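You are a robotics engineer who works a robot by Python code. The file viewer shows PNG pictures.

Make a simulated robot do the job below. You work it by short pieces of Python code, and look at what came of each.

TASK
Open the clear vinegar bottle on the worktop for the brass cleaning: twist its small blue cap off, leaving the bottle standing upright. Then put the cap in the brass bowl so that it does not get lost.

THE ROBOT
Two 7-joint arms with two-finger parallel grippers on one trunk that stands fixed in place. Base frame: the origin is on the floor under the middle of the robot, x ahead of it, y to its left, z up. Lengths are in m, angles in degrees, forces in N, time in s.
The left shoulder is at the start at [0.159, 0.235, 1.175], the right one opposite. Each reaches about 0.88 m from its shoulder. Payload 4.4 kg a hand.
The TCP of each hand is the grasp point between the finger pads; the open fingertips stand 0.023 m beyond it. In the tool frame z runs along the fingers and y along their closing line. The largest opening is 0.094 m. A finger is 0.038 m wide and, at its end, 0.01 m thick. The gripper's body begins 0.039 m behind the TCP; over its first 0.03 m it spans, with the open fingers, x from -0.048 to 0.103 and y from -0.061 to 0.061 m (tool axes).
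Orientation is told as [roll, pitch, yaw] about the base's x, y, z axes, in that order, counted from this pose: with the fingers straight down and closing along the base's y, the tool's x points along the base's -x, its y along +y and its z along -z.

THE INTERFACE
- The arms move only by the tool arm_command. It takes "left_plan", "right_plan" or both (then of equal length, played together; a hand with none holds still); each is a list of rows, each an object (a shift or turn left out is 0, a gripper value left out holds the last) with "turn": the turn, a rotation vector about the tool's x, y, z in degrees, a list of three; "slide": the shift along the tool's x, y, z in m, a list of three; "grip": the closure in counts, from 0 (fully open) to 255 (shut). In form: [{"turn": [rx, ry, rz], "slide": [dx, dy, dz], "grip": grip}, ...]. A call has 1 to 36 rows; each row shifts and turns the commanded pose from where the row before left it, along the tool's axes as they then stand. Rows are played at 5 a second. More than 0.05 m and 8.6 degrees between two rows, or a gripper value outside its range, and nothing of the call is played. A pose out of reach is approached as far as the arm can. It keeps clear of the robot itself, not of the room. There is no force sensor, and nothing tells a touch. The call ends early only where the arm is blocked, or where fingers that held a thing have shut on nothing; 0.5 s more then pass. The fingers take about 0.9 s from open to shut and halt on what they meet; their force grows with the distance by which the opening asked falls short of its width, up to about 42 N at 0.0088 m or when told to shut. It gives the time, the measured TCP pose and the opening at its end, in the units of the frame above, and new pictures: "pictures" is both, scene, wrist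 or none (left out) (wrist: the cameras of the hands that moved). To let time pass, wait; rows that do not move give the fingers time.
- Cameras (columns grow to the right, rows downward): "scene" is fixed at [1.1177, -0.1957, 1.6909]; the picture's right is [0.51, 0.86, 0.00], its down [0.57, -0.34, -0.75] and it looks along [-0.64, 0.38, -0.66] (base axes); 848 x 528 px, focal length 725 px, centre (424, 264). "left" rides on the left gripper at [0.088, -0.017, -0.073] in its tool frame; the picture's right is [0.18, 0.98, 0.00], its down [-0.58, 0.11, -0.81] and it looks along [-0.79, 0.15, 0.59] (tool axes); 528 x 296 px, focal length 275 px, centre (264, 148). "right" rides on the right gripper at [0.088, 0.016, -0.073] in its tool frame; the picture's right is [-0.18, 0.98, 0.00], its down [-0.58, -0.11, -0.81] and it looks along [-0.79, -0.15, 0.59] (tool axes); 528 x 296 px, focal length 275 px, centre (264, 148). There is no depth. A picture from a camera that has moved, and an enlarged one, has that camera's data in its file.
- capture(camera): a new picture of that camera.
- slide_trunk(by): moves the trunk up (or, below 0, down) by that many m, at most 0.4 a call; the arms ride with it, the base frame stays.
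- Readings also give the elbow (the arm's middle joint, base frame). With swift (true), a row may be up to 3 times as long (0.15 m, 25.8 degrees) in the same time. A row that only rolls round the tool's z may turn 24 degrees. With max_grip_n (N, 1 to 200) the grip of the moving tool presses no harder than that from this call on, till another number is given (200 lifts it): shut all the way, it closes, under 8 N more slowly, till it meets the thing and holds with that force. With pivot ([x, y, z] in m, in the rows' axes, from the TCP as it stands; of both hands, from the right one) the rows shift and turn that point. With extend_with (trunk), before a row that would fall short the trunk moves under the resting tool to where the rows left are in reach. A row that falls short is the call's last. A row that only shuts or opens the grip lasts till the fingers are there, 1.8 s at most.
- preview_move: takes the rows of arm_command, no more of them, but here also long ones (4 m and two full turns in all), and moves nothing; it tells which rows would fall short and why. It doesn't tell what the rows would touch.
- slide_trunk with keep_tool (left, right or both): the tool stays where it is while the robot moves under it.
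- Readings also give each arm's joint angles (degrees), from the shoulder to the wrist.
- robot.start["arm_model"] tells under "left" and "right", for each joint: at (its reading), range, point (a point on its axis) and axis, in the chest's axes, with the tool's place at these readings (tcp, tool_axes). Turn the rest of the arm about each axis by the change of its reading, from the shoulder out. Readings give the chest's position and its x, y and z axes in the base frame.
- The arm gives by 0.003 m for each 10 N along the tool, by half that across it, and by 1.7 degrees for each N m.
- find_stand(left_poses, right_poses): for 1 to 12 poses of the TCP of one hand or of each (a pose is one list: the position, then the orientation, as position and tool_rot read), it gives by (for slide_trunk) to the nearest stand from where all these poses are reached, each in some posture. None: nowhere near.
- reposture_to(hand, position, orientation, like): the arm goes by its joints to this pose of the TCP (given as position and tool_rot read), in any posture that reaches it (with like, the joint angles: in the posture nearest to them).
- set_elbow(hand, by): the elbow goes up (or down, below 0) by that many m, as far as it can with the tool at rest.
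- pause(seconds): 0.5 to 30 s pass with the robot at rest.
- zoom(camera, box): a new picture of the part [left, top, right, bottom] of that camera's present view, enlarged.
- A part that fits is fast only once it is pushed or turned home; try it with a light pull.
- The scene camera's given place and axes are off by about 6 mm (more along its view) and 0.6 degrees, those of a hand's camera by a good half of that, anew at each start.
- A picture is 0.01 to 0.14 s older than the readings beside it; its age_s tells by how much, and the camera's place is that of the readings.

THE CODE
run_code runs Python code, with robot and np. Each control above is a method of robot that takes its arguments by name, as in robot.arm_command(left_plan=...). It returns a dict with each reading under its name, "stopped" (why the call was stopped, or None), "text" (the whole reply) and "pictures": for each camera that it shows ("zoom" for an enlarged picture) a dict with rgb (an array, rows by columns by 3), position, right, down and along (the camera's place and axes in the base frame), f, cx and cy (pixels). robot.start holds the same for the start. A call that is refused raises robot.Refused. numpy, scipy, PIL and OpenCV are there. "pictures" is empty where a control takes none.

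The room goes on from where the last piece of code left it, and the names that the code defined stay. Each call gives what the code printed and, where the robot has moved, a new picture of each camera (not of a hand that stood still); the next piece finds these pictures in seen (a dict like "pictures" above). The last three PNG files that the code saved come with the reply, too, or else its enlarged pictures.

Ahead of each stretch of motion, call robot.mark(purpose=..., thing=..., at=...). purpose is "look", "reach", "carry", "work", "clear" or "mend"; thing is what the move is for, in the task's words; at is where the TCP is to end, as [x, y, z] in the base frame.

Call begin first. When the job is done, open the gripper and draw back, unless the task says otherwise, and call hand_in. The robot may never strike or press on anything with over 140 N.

Request:
begin()

```text
The code runs in /workdir/runs/start0.
time: 0.0
left_position: [0.5177, 0.3109, 1.3048]
left_tool_rot: [-0.1, 0.1, 0.0]
left_width: 0.0938
left_joint angles: [116.0, 90.0, -55.9, 109.2, 121.2, -115.2, 55.6]
left_elbow: [0.3212, 0.5478, 1.3062]
right_position: [0.4472, -0.1085, 1.2796]
right_tool_rot: [-0.1, 0.0, 0.0]
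right_width: 0.094
right_joint angles: [112.5, 57.9, -39.5, 120.6, -55.4, 115.2, -80.1]
right_elbow: [0.4696, -0.4124, 1.2792]
trunk travel left (down, up): [-0.166, 0.222]
chest position: [0.1118, 0.0004, 1.1578]
chest axes: [[0.9492, -0.0002, -0.3148], [0.0002, 1.0, 0.0], [0.3148, -0.0001, 0.9492]]
at 0 s; pictures: scene, right, left
```

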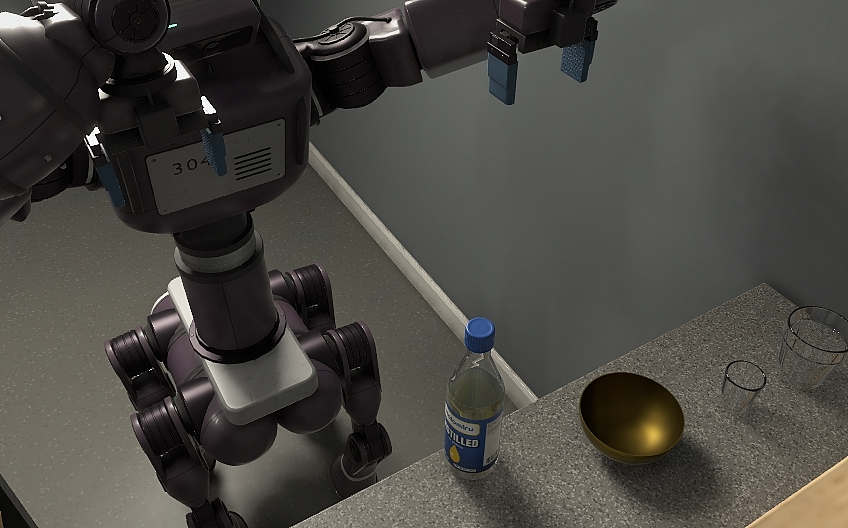

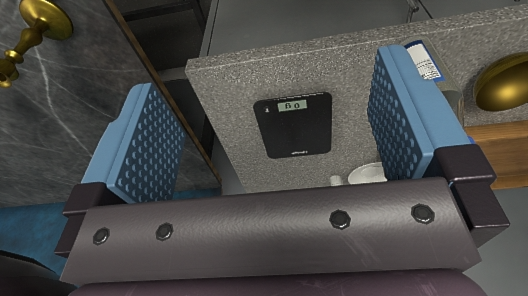

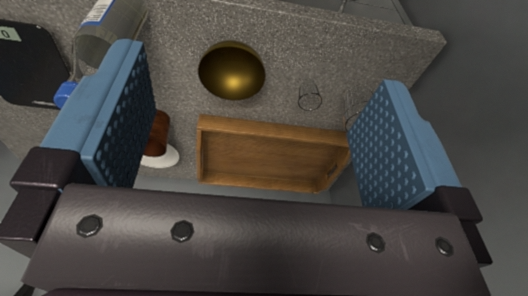

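```python
print(robot.start.keys())
print(robot.start['arm_model'])
for k,v in robot.start['pictures'].items():
    print(k,{a:b for a,b in v.items() if a!='rgb'})
z1=robot.zoom(camera='scene',box=[400,300,560,500])
print(z1['text'])
z2=robot.zoom(camera='left',box=[0,0,200,130])
z3=robot.zoom(camera='right',box=[360,20,528,200])
```

```text
dict_keys(['stopped', 'text', 'time', 'left_position', 'left_tool_rot', 'left_width', 'left_joint angles', 'left_elbow', 'right_position', 'right_tool_rot', 'right_width', 'right_joint angles', 'right_elbow', 'trunk travel left (down, up)', 'chest position', 'chest axes', 'pictures', 'arm_model'])
{'left': {'at': [116.05, 89.97, -55.93, 109.2, 121.19, -115.17, 55.59], 'range': [[-66.0, 170.0], [-23.0, 147.0], [-147.0, 147.0], [2.0, 144.0], [-164.0, 164.0], [-115.0, 115.0], [-172.0, 172.0]], 'point': [[0.02, 0.1708, 0.0], [0.0396, 0.2355, 0.03], [0.0695, 0.3337, 0.0757], [0.1539, 0.5474, 0.2057], [0.2056, 0.486, 0.2881], [0.2882, 0.3106, 0.421], [0.3055, 0.3106, 0.3688]], 'axis': [[0.0, -0.9553, -0.2955], [-0.4391, -0.2655, 0.8583], [-0.2659, -0.8741, -0.4064], [0.8445, -0.0079, -0.5355], [-0.3516, 0.7461, -0.5654], [-0.783, -0.5654, -0.2593], [-0.315, 0.0009, 0.9491]], 'slides': [False, False, False, False, False, False, False], 'tcp': [0.3392, 0.3105, 0.2672], 'tool_axes': [[-0.9491, -0.0004, -0.315], [-0.0001, 1.0, -0.001], [0.315, -0.0009, -0.9491]]}, 'right': {'at': [112.55, 57.89, -39.5, 120.58, -55.35, 115.16, -80.1], 'range': [[-66.0, 170.0], [-23.0, 147.0], [-147.0, 147.0], [2.0, 144.0], [-164.0, 164.0], [-115.0, 115.0], [-172.0, 172.0]], 'point': [[0.02, -0.1708, 0.0], [0.0402, -0.2358, 0.0289], [0.1188, -0.2962, 0.0817], [0.3051, -0.4142, 0.2269], [0.2945, -0.3186, 0.2901], [0.2284, -0.1091, 0.3735], [0.2457, -0.1091, 0.3213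]], 'axis': [[0.0, -0.9553, 0.2955], [0.3834, -0.2729, -0.8823], [0.7002, -0.5371, 0.4704], [-0.7086, -0.4423, 0.5497], [-0.2812, 0.8916, 0.3549], [-0.9352, -0.1718, -0.3096], [0.3142, 0.0001, -0.9494]], 'slides': [False, False, False, False, False, False, False], 'tcp': [0.2793, -0.1091, 0.2197], 'tool_axes': [[-0.9494, 0.0002, -0.3142], [0.0001, 1.0, 0.0002], [0.3142, 0.0001, -0.9494]]}}
scene {'position': array([ 1.1177, -0.1957,  1.6909]), 'right': array([0.5078, 0.8615, 0.    ]), 'down': array([ 0.5723, -0.3373, -0.7474]), 'along': array([-0.6439,  0.3795, -0.6644]), 'f': 725.3, 'cx': 424.0, 'cy': 264.0, 'age_s': 0.025}
right {'position': array([ 0.3605, -0.0919,  1.3535]), 'right': array([1.843e-01, 9.828e-01, 3.000e-04]), 'down': array([ 0.5825, -0.1094,  0.8055]), 'along': array([ 0.7917, -0.1482, -0.5927]), 'f': 275.3, 'cx': 264.0, 'cy': 148.0, 'age_s': 0.023}
left {'position': array([0.4312, 0.2939, 1.3795]), 'right': array([-1.84e-01,  9.83e-01,  5.00e-04]), 'down': array([0.5808, 0.1084, 0.8068]), 'along': array([ 0.793 ,  0.1488, -0.5908]), 'f': 275.3, 'cx': 264.0, 'cy': 148.0, 'age_s': 0.026}
2.64 times; it has an f, cx and cy of its own
at 0 s; pictures: 002_zoom.png, 003_zoom.png, 004_zoom.png
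```

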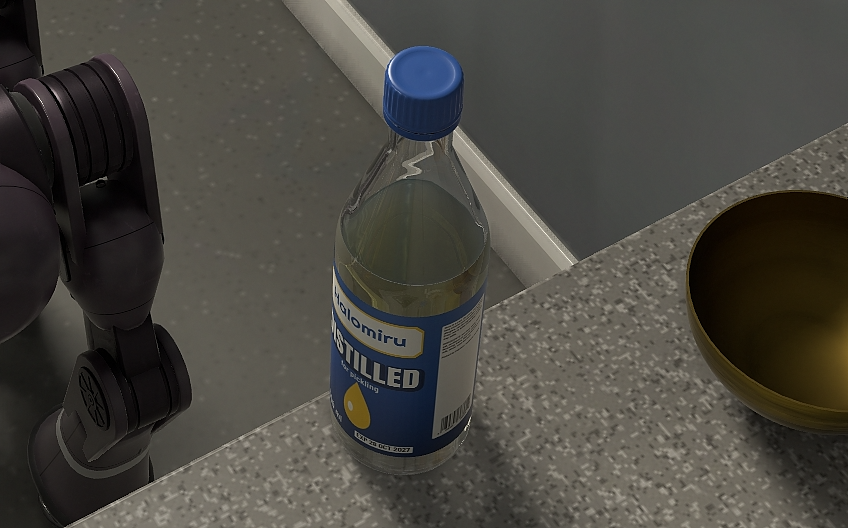

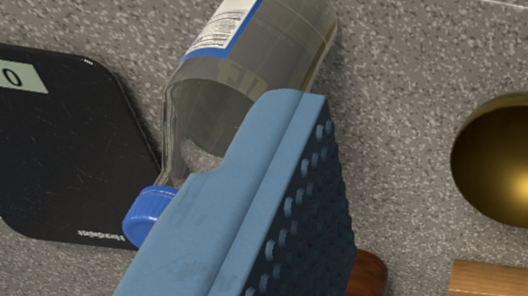

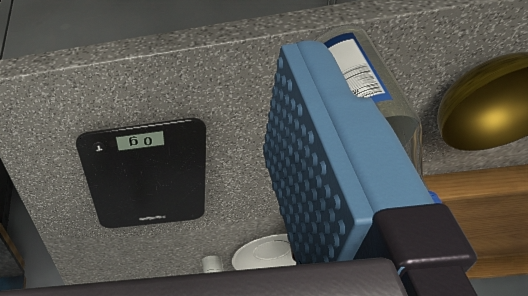

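```python
from PIL import Image, ImageDraw
from scipy.spatial.transform import Rotation as Rot
def ray(p,u,v):
    d=np.array(p['along'])+np.array(p['right'])*(u-p['cx'])/p['f']+np.array(p['down'])*(v-p['cy'])/p['f']
    return np.array(p['position']),d/np.linalg.norm(d)
def tri(*rs):
    A=np.zeros((3,3));b=np.zeros(3)
    for o,d in rs:
        M=np.eye(3)-np.outer(d,d);A+=M;b+=M@o
    x=np.linalg.solve(A,b)
    return x,[float(np.linalg.norm(np.cross(x-o,d))) for o,d in rs]
def atz(p,u,v,z):
    o,d=ray(p,u,v);return o+d*(z-o[2])/d[2]
def proj(p,X):
    X=np.atleast_2d(X)-np.array(p['position'])
    a=X@np.array(p['along'])
    return np.c_[p['cx']+p['f']*(X@np.array(p['right']))/a,p['cy']+p['f']*(X@np.array(p['down']))/a]
P0=robot.start['pictures']
Z1=z1['pictures']['zoom'];Z2=z2['pictures']['zoom'];Z3=z3['pictures']['zoom']
print('corner',tri(ray(P0['scene'],765,283),ray(P0['left'],447,41)))
print('bowl rim centre',tri(ray(P0['scene'],632,414),ray(P0['left'],231,73)))
print('cap',tri(ray(Z1,424,72),ray(Z2,143,235)))
print('glass',tri(ray(P0['scene'],745,375),ray(P0['left'],310,101)))
za=robot.zoom(camera='scene',box=[430,305,530,375])['pictures']['zoom']
zb=robot.zoom(camera='scene',box=[560,355,710,475])['pictures']['zoom']
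zc=robot.zoom(camera='left',box=[170,25,340,120])['pictures']['zoom']
```

```text
corner (array([0.66742735, 0.69796353, 0.9010623 ]), [0.0014122990638087778, 0.001412299063808861])
bowl rim centre (array([0.7762922 , 0.29825276, 0.95751339]), [0.004368157131924667, 0.00436815713192462])
cap (array([0.70161311, 0.10993256, 1.14782091]), [0.005434457209300847, 0.005434457209300824])
glass (array([0.80893496, 0.46262678, 0.9658521 ]), [0.001475655966692479, 0.0014756559666923629])
at 0 s; pictures: 005_zoom.png, 006_zoom.png, 007_zoom.png
```

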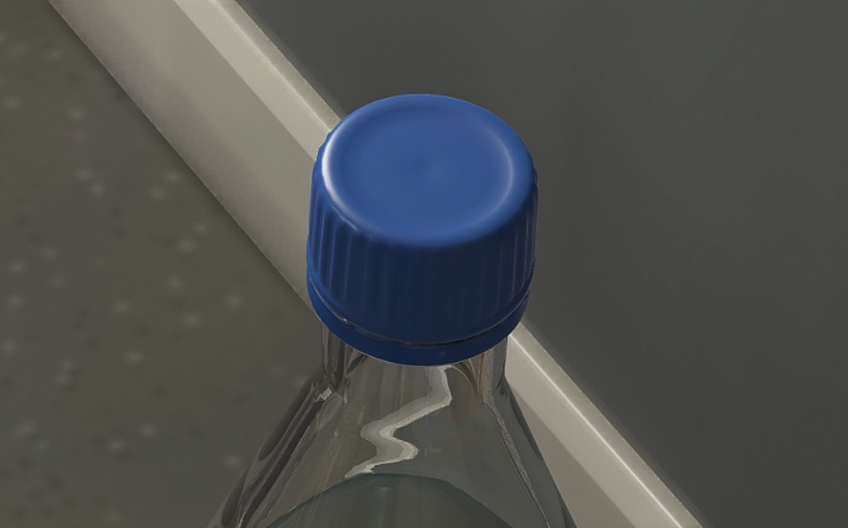

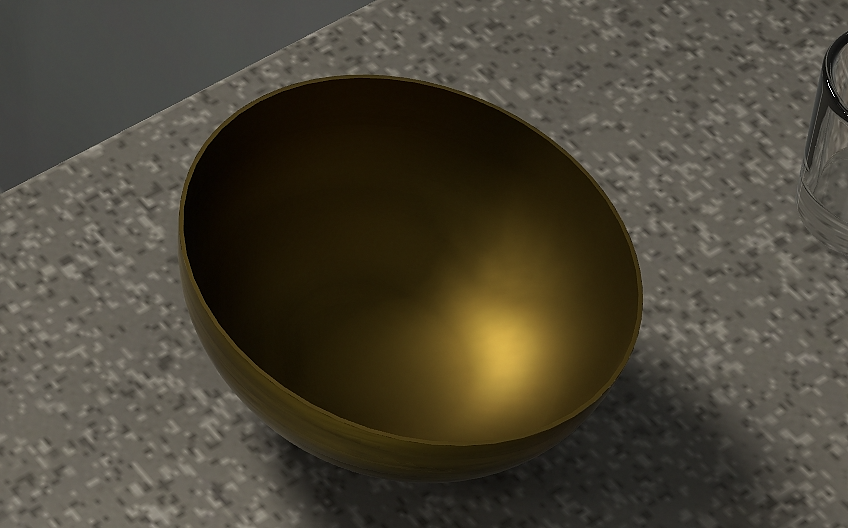

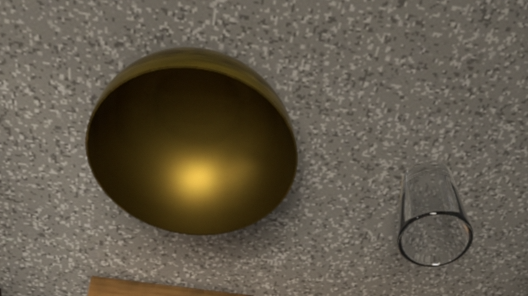

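```python
from scipy.optimize import least_squares
def circ_res(c,obs):
    r=[]
    for p,pts in obs:
        for u,v in pts:
            X=atz(p,u,v,c[2]); r.append(np.hypot(X[0]-c[0],X[1]-c[1])-c[3])
    return r
obs=[(zb,[(180,220),(200,146),(270,92),(360,75),(470,93),(560,146),(620,217),(643,300),(610,387),(540,432),(460,445),(350,424),(260,365),(205,296)]),
     (zc,[(86,145),(105,97),(145,73),(185,67),(235,78),(278,112),(298,160),(275,210),(205,235),(150,224),(104,188)])]
s=least_squares(circ_res,[0.77,0.3,0.96,0.06],args=(obs,));print('bowl',s.x,np.round(s.fun,4))
for z in (1.13,1.14,1.15,1.16):
    s=least_squares(lambda c:circ_res([c[0],c[1],z,c[2]],[(za,[(319,165),(345,117),(420,94),(490,113),(532,170),(500,227),(425,248),(350,222)])]),[0.7,0.1,0.015]);print(z,s.x)
for z in (0.89,0.90,0.91):
    s=least_squares(lambda c:circ_res([c[0],c[1],z,c[2]],[(Z1,[(335,435),(352,460),(375,472),(400,476),(430,471),(455,455),(468,432)])]),[0.7,0.1,0.035]);print('base',z,s.x)
for p,pts in ((P0['scene'],[(765,283),(540,399),(290,527)]),(P0['left'],[(447,41),(240,8)]),(P0['right'],[(186,66),(528,13)])):
    print([np.round(atz(p,u,v,0.9),3) for u,v in pts])
zd=robot.zoom(camera='scene',box=[420,400,530,490])['pictures']['zoom']
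ze=robot.zoom(camera='scene',box=[470,10,620,115])['pictures']['zoom']
zf=robot.zoom(camera='scene',box=[80,110,250,220])['pictures']['zoom']
```

```text
bowl [0.77644046 0.29966776 0.96326843 0.06315107] [-0.0015 -0.0007 -0.0007 -0.0004  0.001   0.001   0.0012  0.0015  0.0013
  0.0007  0.0002 -0.0005 -0.0026 -0.003   0.0029  0.0028  0.0019  0.0014
  0.0003 -0.0019 -0.0014 -0.0017 -0.0016 -0.0006  0.0005]
1.13 [0.69154855 0.12449597 0.01484098]
1.14 [0.69914619 0.11878736 0.01457639]
1.15 [0.70674382 0.11307875 0.0143118 ]
1.16 [0.71434146 0.10737014 0.0140472 ]
base 0.89 [0.6918889  0.12447593 0.03381775]
base 0.9 [0.69720556 0.12047823 0.0333955 ]
base 0.91 [0.70252222 0.11648052 0.03297325]
[array([0.667, 0.701, 0.9  ]), array([0.669, 0.252, 0.9  ]), array([ 0.669, -0.113,  0.9  ])]
[array([0.667, 0.697, 0.9  ]), array([0.677, 0.298, 0.9  ])]
[array([ 0.669, -0.307,  0.9  ]), array([0.674, 0.298, 0.9  ])]
at 0 s; pictures: 008_zoom.png, 009_zoom.png, 010_zoom.png
```

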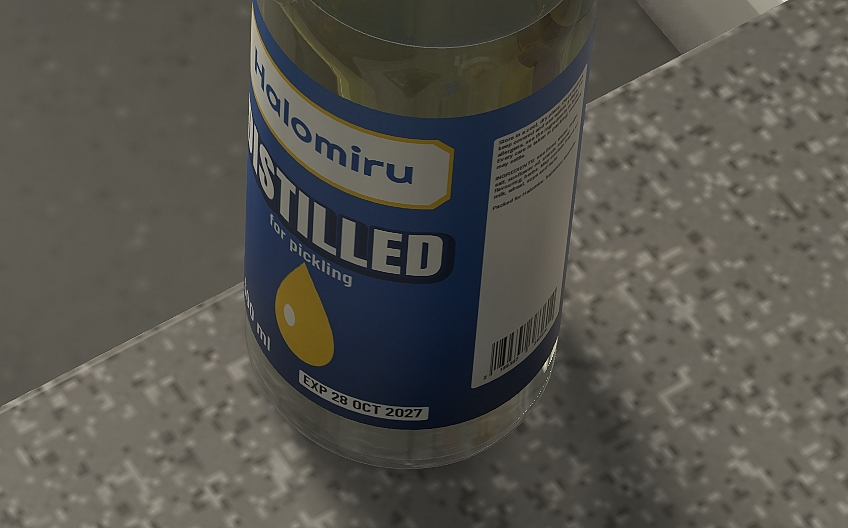

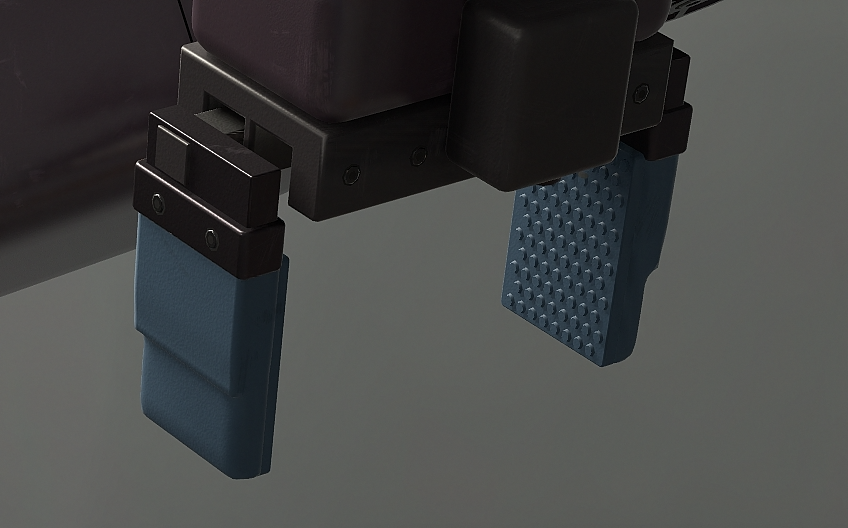

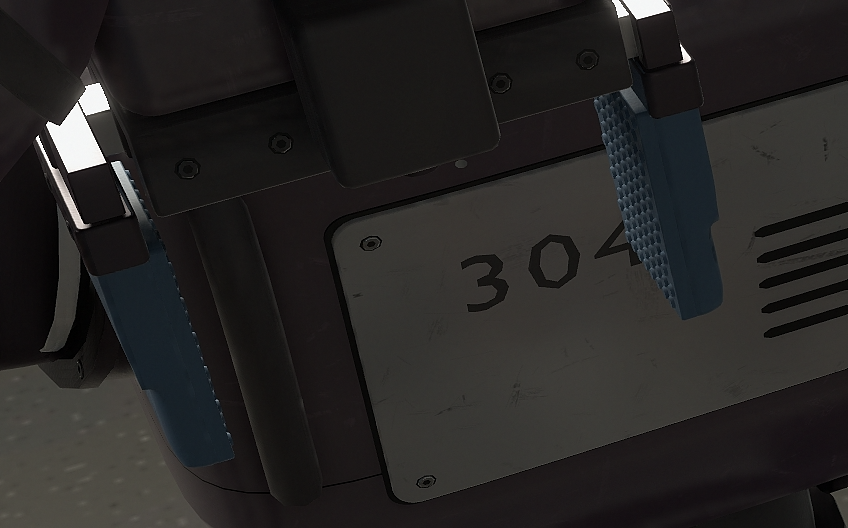

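```python
L=np.array(robot.start['left_position']);Rr=np.array(robot.start['right_position'])
print(proj(ze,[L+[-.019,.047,-.023],L+[.019,.047,-.023],L+[.019,-.047,-.023]]),ze['f'])
print(proj(zf,[Rr+[.019,.047,-.023],Rr+[.019,-.047,-.023]]),zf['f'])
def overlay(p,cx,cy,prof,name,scale=1):
    im=Image.fromarray(p['rgb']).convert('RGB')
    if scale!=1: im=im.resize((int(im.width*scale),int(im.height*scale)),Image.LANCZOS)
    d=ImageDraw.Draw(im)
    t=np.linspace(0,2*np.pi,60)
    for z,r in prof:
        uv=proj(p,np.c_[cx+r*np.cos(t),cy+r*np.sin(t),np.full_like(t,z)])*scale
        d.line([tuple(x) for x in uv],fill=(255,0,0),width=1)
    im.save(name)
prof=[(0.903,0.033),(0.92,0.034),(1.01,0.034),(1.04,0.034),(1.12,0.0155),(1.14,0.0148)]
overlay(Z1,0.699,0.119,prof,'o1.png');overlay(Z2,0.699,0.119,prof,'o2.png',1.6);overlay(Z3,0.699,0.119,prof,'o3.png',1.6)
```

```text
[[489.07181062 302.88167341]
 [590.54664766 367.69359017]
 [264.18796926 469.11227561]] 3647.4
[[679.94645645 310.18835668]
 [241.45722787 441.6461587 ]] 3481.6
at 0 s; pictures: o1.png, o2.png, o3.png
```

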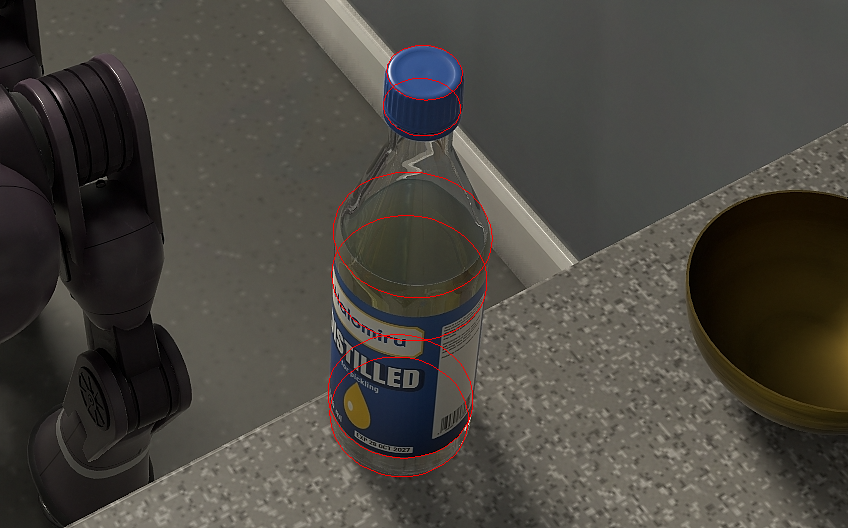

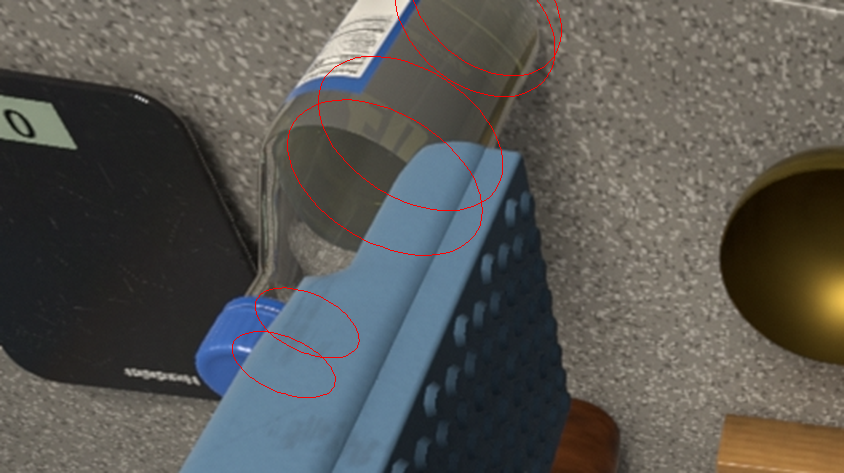

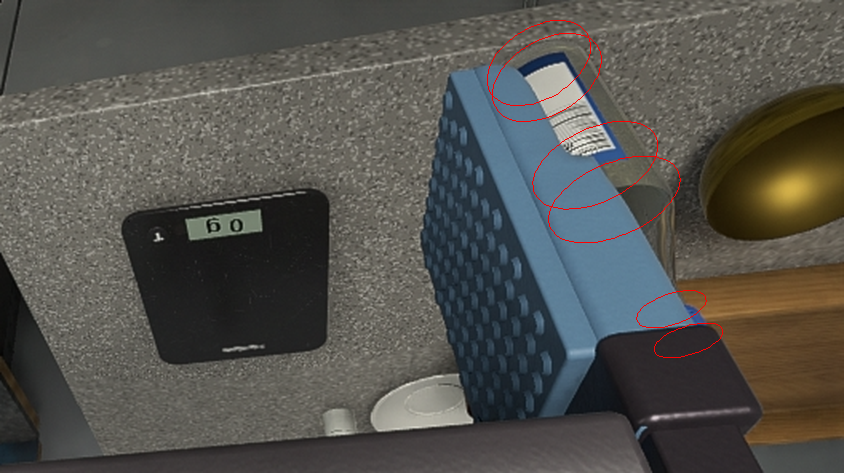

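```python
R0=np.diag([-1.,1.,-1.])
def Rof(rpy): return Rot.from_euler('xyz',rpy,degrees=True).as_matrix()@R0
def rpyof(R): return Rot.from_matrix(R@R0.T).as_euler('xyz',degrees=True)
def Rside(yaw,pitch,up=True):
    a,b=np.radians([yaw,pitch])
    z=np.array([np.cos(a)*np.cos(b),np.sin(a)*np.cos(b),-np.sin(b)])
    x=np.array([0,0,1.])-z*z[2];x/=np.linalg.norm(x)
    if not up:x=-x
    return np.c_[x,np.cross(z,x),z]
AM=robot.start['arm_model']
def fk(h,q,st):
    m=AM[h];T=np.eye(4);pts=[]
    for i in range(7):
        p=np.array(m['point'][i]);a=np.array(m['axis'][i]);a=a/np.linalg.norm(a)
        pts.append((T@np.r_[p,1])[:3])
        R=Rot.from_rotvec(a*np.radians(q[i]-m['at'][i])).as_matrix()
        Ti=np.eye(4);Ti[:3,:3]=R;Ti[:3,3]=p-R@p;T=T@Ti
    C=np.array(st['chest axes']).T;c=np.array(st['chest position'])
    return c+C@(T@np.r_[m['tcp'],1])[:3],C@T[:3,:3]@np.array(m['tool_axes']).T,[c+C@p for p in pts]
def ik(h,p,R,q0,st,w=1e-5):
    rg=np.array(AM[h]['range'])
    def f(q):
        pp,RR,_=fk(h,q,st)
        return np.r_[pp-p,0.3*Rot.from_matrix(RR@R.T).as_rotvec(),w*(q-q0)]
    s=least_squares(f,np.clip(q0,rg[:,0]+.1,rg[:,1]-.1),bounds=(rg[:,0],rg[:,1]))
    return s.x,np.linalg.norm(s.fun[:6])
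st=robot.start
np.set_printoptions(precision=4,suppress=True,linewidth=150)
print(fk('right',st['right_joint angles'],st)[:2])
def rows_from(p0,Ra,poses,grips=None):
    rows=[];p=np.array(p0,float);R=Ra
    for i,(pn,Rn) in enumerate(poses):
        r={'slide':[float(x) for x in R.T@(pn-p)],'turn':[float(x) for x in Rot.from_matrix(R.T@Rn).as_rotvec(degrees=True)]}
        if grips is not None and grips[i] is not None:r['grip']=int(grips[i])
        rows.append(r);p=np.array(pn);R=Rn
    return rows
def ease(n,a=0.2):
    t=(np.arange(n)+.5)/n;v=np.minimum(1,np.minimum(t,1-t)/a);return np.cumsum(v)/v.sum()
def bez(ps,s):
    ps=[np.array(p,float) for p in ps]
    while len(ps)>1: ps=[a*(1-s)+b*s for a,b in zip(ps[:-1],ps[1:])]
    return ps[0]
def slerp(Ra,Rb,s): return Ra@Rot.from_rotvec(Rot.from_matrix(Ra.T@Rb).as_rotvec()*s).as_matrix()
B=np.array([0.706,0.112])
for yaw,pit in ((30,10),(45,10),(60,10),(45,20),(60,20),(75,20)):
    Rg=Rside(yaw,pit);pg=np.r_[B,0.985];pre=pg-Rg[:,2]*0.11
    q=np.array(st['right_joint angles']);worst=0
    for s_ in ease(24):
        q,e=ik('right',bez([Rr,pre],s_),slerp(R0,Rg,s_),q,st);worst=max(worst,e)
    q2,e=ik('right',pg,Rg,q,st)
    print(yaw,pit,np.degrees(Rot.from_matrix(R0.T@Rg).magnitude()).round(),q.round(),q2.round(),round(worst,4),round(e,4),fk('right',q2,st)[2][3])
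for yaw in (0,-90,-180):
    q=np.array(st['left_joint angles'])
    for s_ in ease(24):
        q,e=ik('left',bez([L,np.r_[B,1.155]],s_),Rof([0,0,yaw*s_]),q,st)
    print(yaw,q.round(),e,fk('left',q,st)[2][3])
```

```text
(array([ 0.4463, -0.109 ,  1.2781]), array([[-1.0001,  0.0009, -0.0004],
       [ 0.0009,  1.    , -0.0007],
       [ 0.0004, -0.0006, -1.0001]]))
30 10 157.0 [  28.  -23.   -8.  119. -164.   54.  -33.] [  43.  -23.   -1.   97. -164.   43.  -33.] 0.0461 0.0438 [ 0.2766 -0.0666  0.8466]
45 10 146.0 [  47.   23.  -31.  119. -161.   48.   19.] [  57.   14.  -33.   97. -163.   39.   17.] 0.0 0.0 [ 0.404  -0.2581  0.8772]
60 10 135.0 [  54.   35.  -34.  112. -129.   34.    2.] [  63.   23.  -39.   94. -132.   30.   -1.] 0.0 0.0 [ 0.4362 -0.3     0.9165]
45 20 143.0 [  59.   32.  -38.  119. -156.   57.   32.] [  66.   22.  -42.   98. -158.   47.   28.] 0.0 0.0 [ 0.4484 -0.2881  0.9288]
60 20 132.0 [  63.   40.  -40.  113. -129.   42.   12.] [  69.   27.  -45.   94. -132.   37.    8.] 0.0 0.0 [ 0.4638 -0.3131  0.9574]
75 20 120.0 [ 70.  46. -46. 102. -89.  35. -23.] [ 75.  32. -52.  88. -95.  32. -24.] 0.0 0.0 [ 0.4836 -0.3269  0.9982]
0 [ 112.   52.  -69.   84.  100. -100.   57.] 1.1766362340897863e-08 [0.4971 0.3809 1.2501]
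-90 [ 108.   51.  -62.   84.   97. -104.  -32.] 2.4380961542150505e-08 [0.5021 0.3787 1.2293]
-180 [ 105.   49.  -57.   83.   93. -107. -122.] 3.723383756908749e-08 [0.5059 0.3754 1.212 ]
at 0 s; pictures: none, as the robot has not moved
```

```python
Rg=Rside(60,3);pg=np.r_[B,0.99];pre=pg-Rg[:,2]*0.11
cur={'left':(L.copy(),Rof(st['left_tool_rot'])),'right':(Rr.copy(),Rof(st['right_tool_rot']))}
n=21;S=ease(n)
rp=[(bez([Rr,pre-Rg[:,2]*0.09+[0,0,0.03],pre],s_),slerp(cur['right'][1],Rg,s_)) for s_ in S]
lw=np.array([0.695,0.155,1.23])
lp=[(bez([L,lw],s_),slerp(cur['left'][1],Rof([0,0,-130]),s_)) for s_ in S]
rr=rows_from(*cur['right'],rp);lr=rows_from(*cur['left'],lp)
print(max(np.linalg.norm(r['turn']) for r in rr),max(np.linalg.norm(r['slide']) for r in rr))
print(robot.preview_move(left_plan=lr,right_plan=rr)['text'])
```

```text
8.181870340542599 0.0316489131274488
every row is in reach
at 0 s; pictures: scene
```

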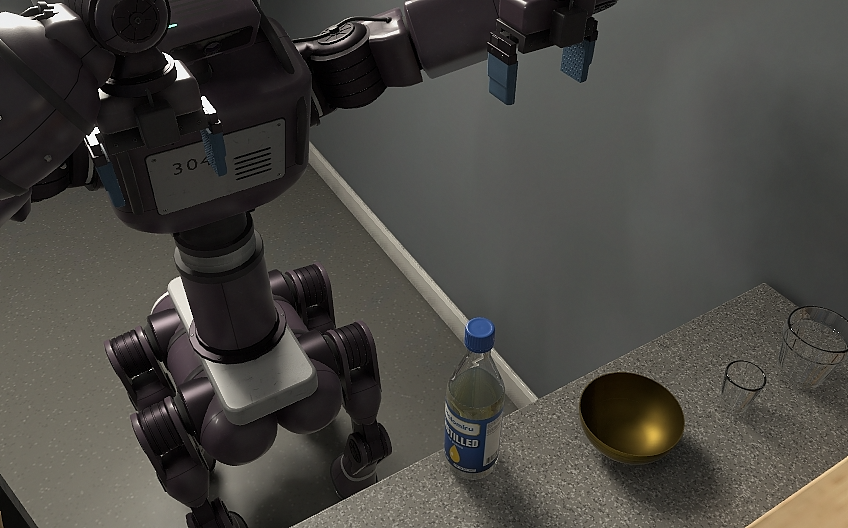

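```python
robot.mark(purpose='reach',thing='vinegar bottle',at=[float(x) for x in pre])
r1=robot.arm_command(left_plan=lr,right_plan=rr)
print(r1['text'])
cur={'left':lp[-1],'right':rp[-1]}
print(cur['left'][0],rpyof(cur['left'][1]),cur['right'][0],rpyof(cur['right'][1]))
```

```text
time: 4.7
left_position: [0.6962, 0.1551, 1.2324]
left_tool_rot: [0.2, -0.1, -130.1]
left_width: 0.0938
left_joint angles: [118.7, 58.1, -70.4, 81.8, 106.4, -104.7, -77.1]
left_elbow: [0.4711, 0.402, 1.2971]
right_position: [0.6503, 0.0172, 0.9962]
right_tool_rot: [-2.0, 87.2, -121.9]
right_width: 0.094
right_joint angles: [51.7, 35.4, -36.2, 110.7, -128.4, 22.9, -0.9]
right_elbow: [0.3813, -0.3978, 0.9051]
left joints allow a turn about the tool's z of: [90.0, -260.0]
right joints allow a turn about the tool's z of: [170.0, -220.0]
trunk travel left (down, up): [-0.166, 0.222]
chest position: [0.1113, 0.0005, 1.1582]
chest axes: [[0.9496, 0.0, -0.3134], [0.0, 1.0, -0.0001], [0.3134, 0.0001, 0.9496]]
[0.695 0.155 1.23 ] [   0.    0. -130.] [0.6511 0.0169 0.9958] [  -0.   87. -120.]
at 5 s; pictures: scene, right, left
```

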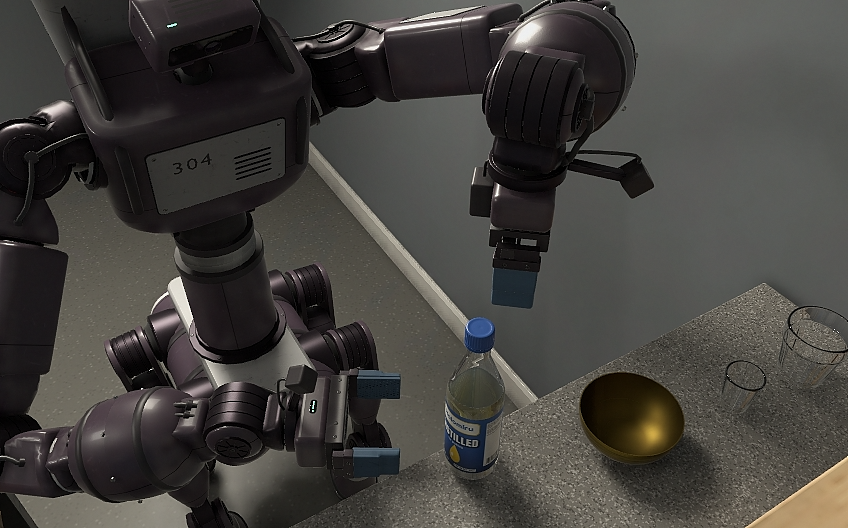

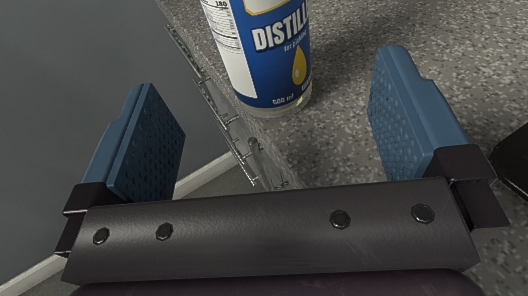

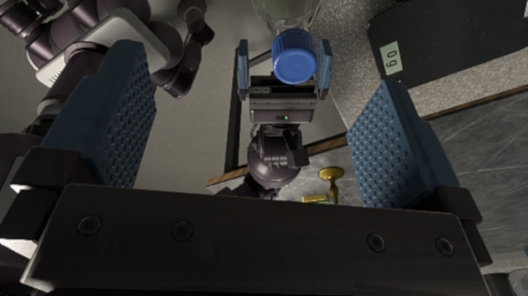

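```python
S1=dict(seen)
la=robot.zoom(camera='left',box=[230,10,350,105])['pictures']['zoom']
lb=robot.zoom(camera='left',box=[260,24,330,90])['pictures']['zoom']
ra=robot.zoom(camera='right',box=[180,0,340,130])['pictures']['zoom']
def up(p,name,s=2):
    im=Image.fromarray(p['rgb']);im.resize((im.width*s,im.height*s),Image.LANCZOS).save(name)
up(la,'a.png');up(lb,'b.png');up(ra,'c.png')
```

```text
at 5 s; pictures: a.png, b.png, c.png
```

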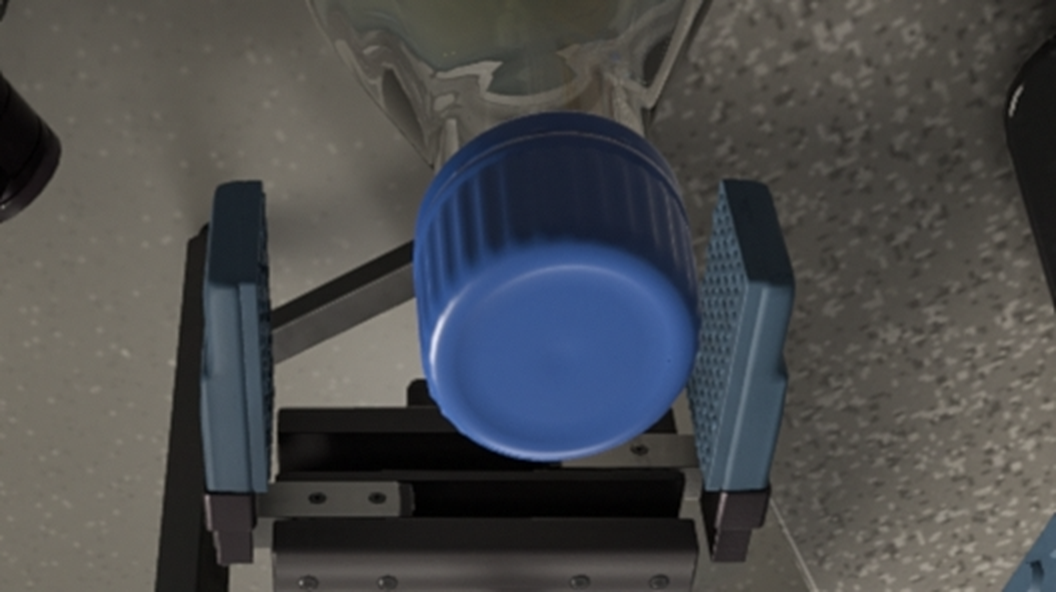

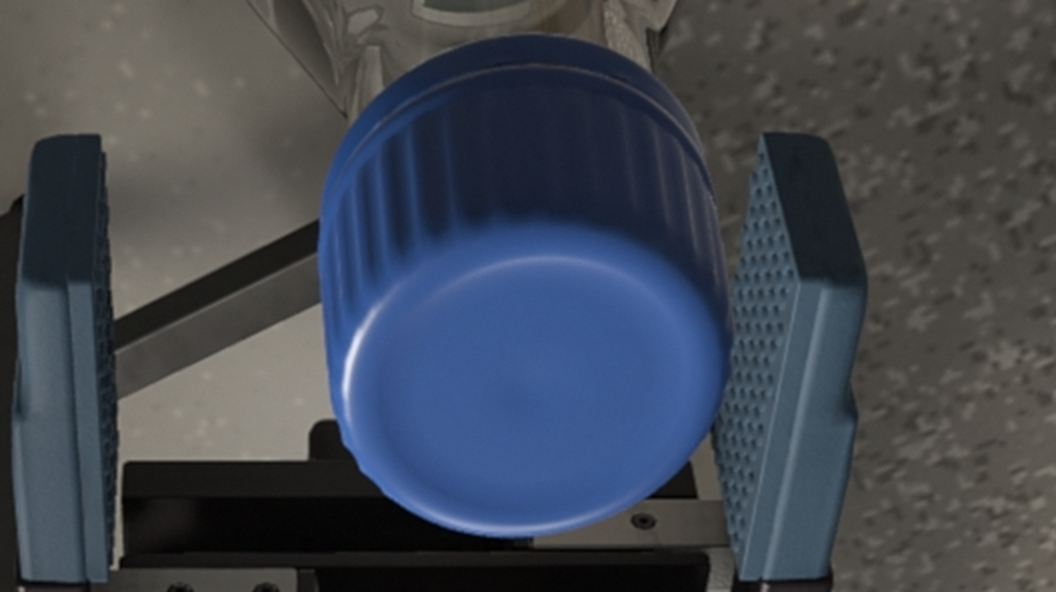

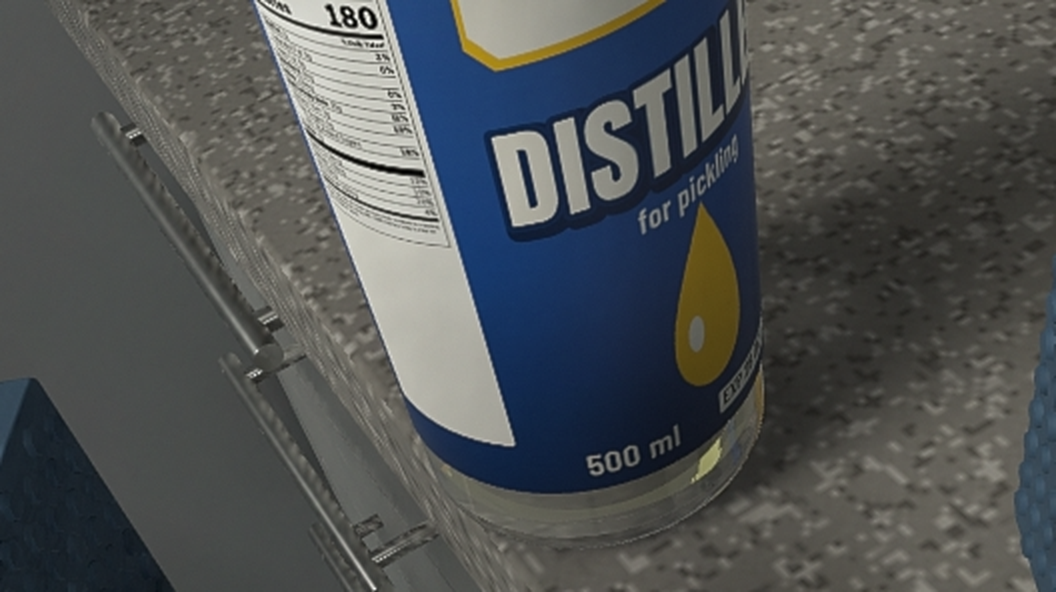

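```python
print('cap top',tri(ray(za,425,166),ray(lb,532/2,391/2)))
print('drop tip',tri(ray(zd,305,261),ray(ra,701/2,203/2)))
print('drop spot',tri(ray(zd,290,314),ray(ra,696/2,334/2)))
def cyl(c,obs):
    r=[]
    for p,pts in obs:
        for u,v in pts:
            o,d=ray(p,u,v);d2=d[:2]/np.linalg.norm(d[:2]);e=c[:2]-o[:2]
            r.append(abs(e[0]*d2[1]-e[1]*d2[0])-c[2])
    return r
oR=(ra,[(254/2,0),(330/2,203/2),(408/2,405/2),(753/2,0),(757/2,200/2),(763/2,380/2)])
oS=(zd,[(251,20),(247,150),(244,300),(594,30),(577,200),(561,340)])
s=least_squares(cyl,[.706,.112,.033],args=([oR,oS],));print('axis',s.x,s.fun)
for rad in (0.031,0.032,0.033,0.034):
    s=least_squares(lambda c:cyl(np.r_[c,rad],[oR]),[.706,.112]);print(rad,s.x)
pR=np.array(r1['right_position']);RR=Rof(r1['right_tool_rot'])
pts=[pR+RR@np.array([x,y,0.023]) for y in (-.047,.047) for x in (-.019,.019)]
print(proj(la,pts)*2,la['f']*2,np.linalg.norm(pts[0]-la['position']))
pL=np.array(r1['left_position']);RL=Rof(r1['left_tool_rot'])
print(proj(S1['left'],[pL+RL@np.array([x,y,0.023]) for y in (-.047,.047) for x in (-.019,.019)]))
print(proj(S1['right'],pts))
sa=robot.zoom(camera='scene',box=[330,260,560,490])['pictures']['zoom']
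print(proj(sa,pts)*2)
up(sa,'a.png');up(S1['left'],'b.png',3);up(S1['right'],'c.png',3)
```

```text
cap top (array([0.7001, 0.116 , 1.1454]), [0.0021518848877021633, 0.0021518848877019707])
drop tip (array([0.7112, 0.0856, 0.9708]), [0.0001575932994993959, 0.00015759329949928164])
drop spot (array([0.7076, 0.085 , 0.9484]), [0.00022155800853158398, 0.00022155800853166475])
axis [0.7013 0.1178 0.0338] [-0.      0.0002  0.0002  0.0011  0.0001 -0.0007 -0.     -0.0001 -0.0004 -0.0006  0.      0.0002]
0.031 [0.6951 0.1031]
0.032 [0.6972 0.108 ]
0.033 [0.6992 0.1129]
0.034 [0.7013 0.1179]
[[277.0817 185.1986]
 [271.994  287.2405]
 [719.2232 186.5702]
 [745.0225 288.4595]] 1715.8 0.39171612269997463
[[166.7964 109.3208]
 [157.432   42.1614]
 [343.2601 131.2755]
 [378.6945  77.2758]]
[[186.4246 133.7534]
 [151.0577  79.7611]
 [364.7245 112.034 ]
 [375.1784  44.7495]]
[[630.658  628.7697]
 [634.2651 537.6679]
 [624.4187 934.3864]
 [628.1457 844.9499]]
at 5 s; pictures: a.png, b.png, c.png
```

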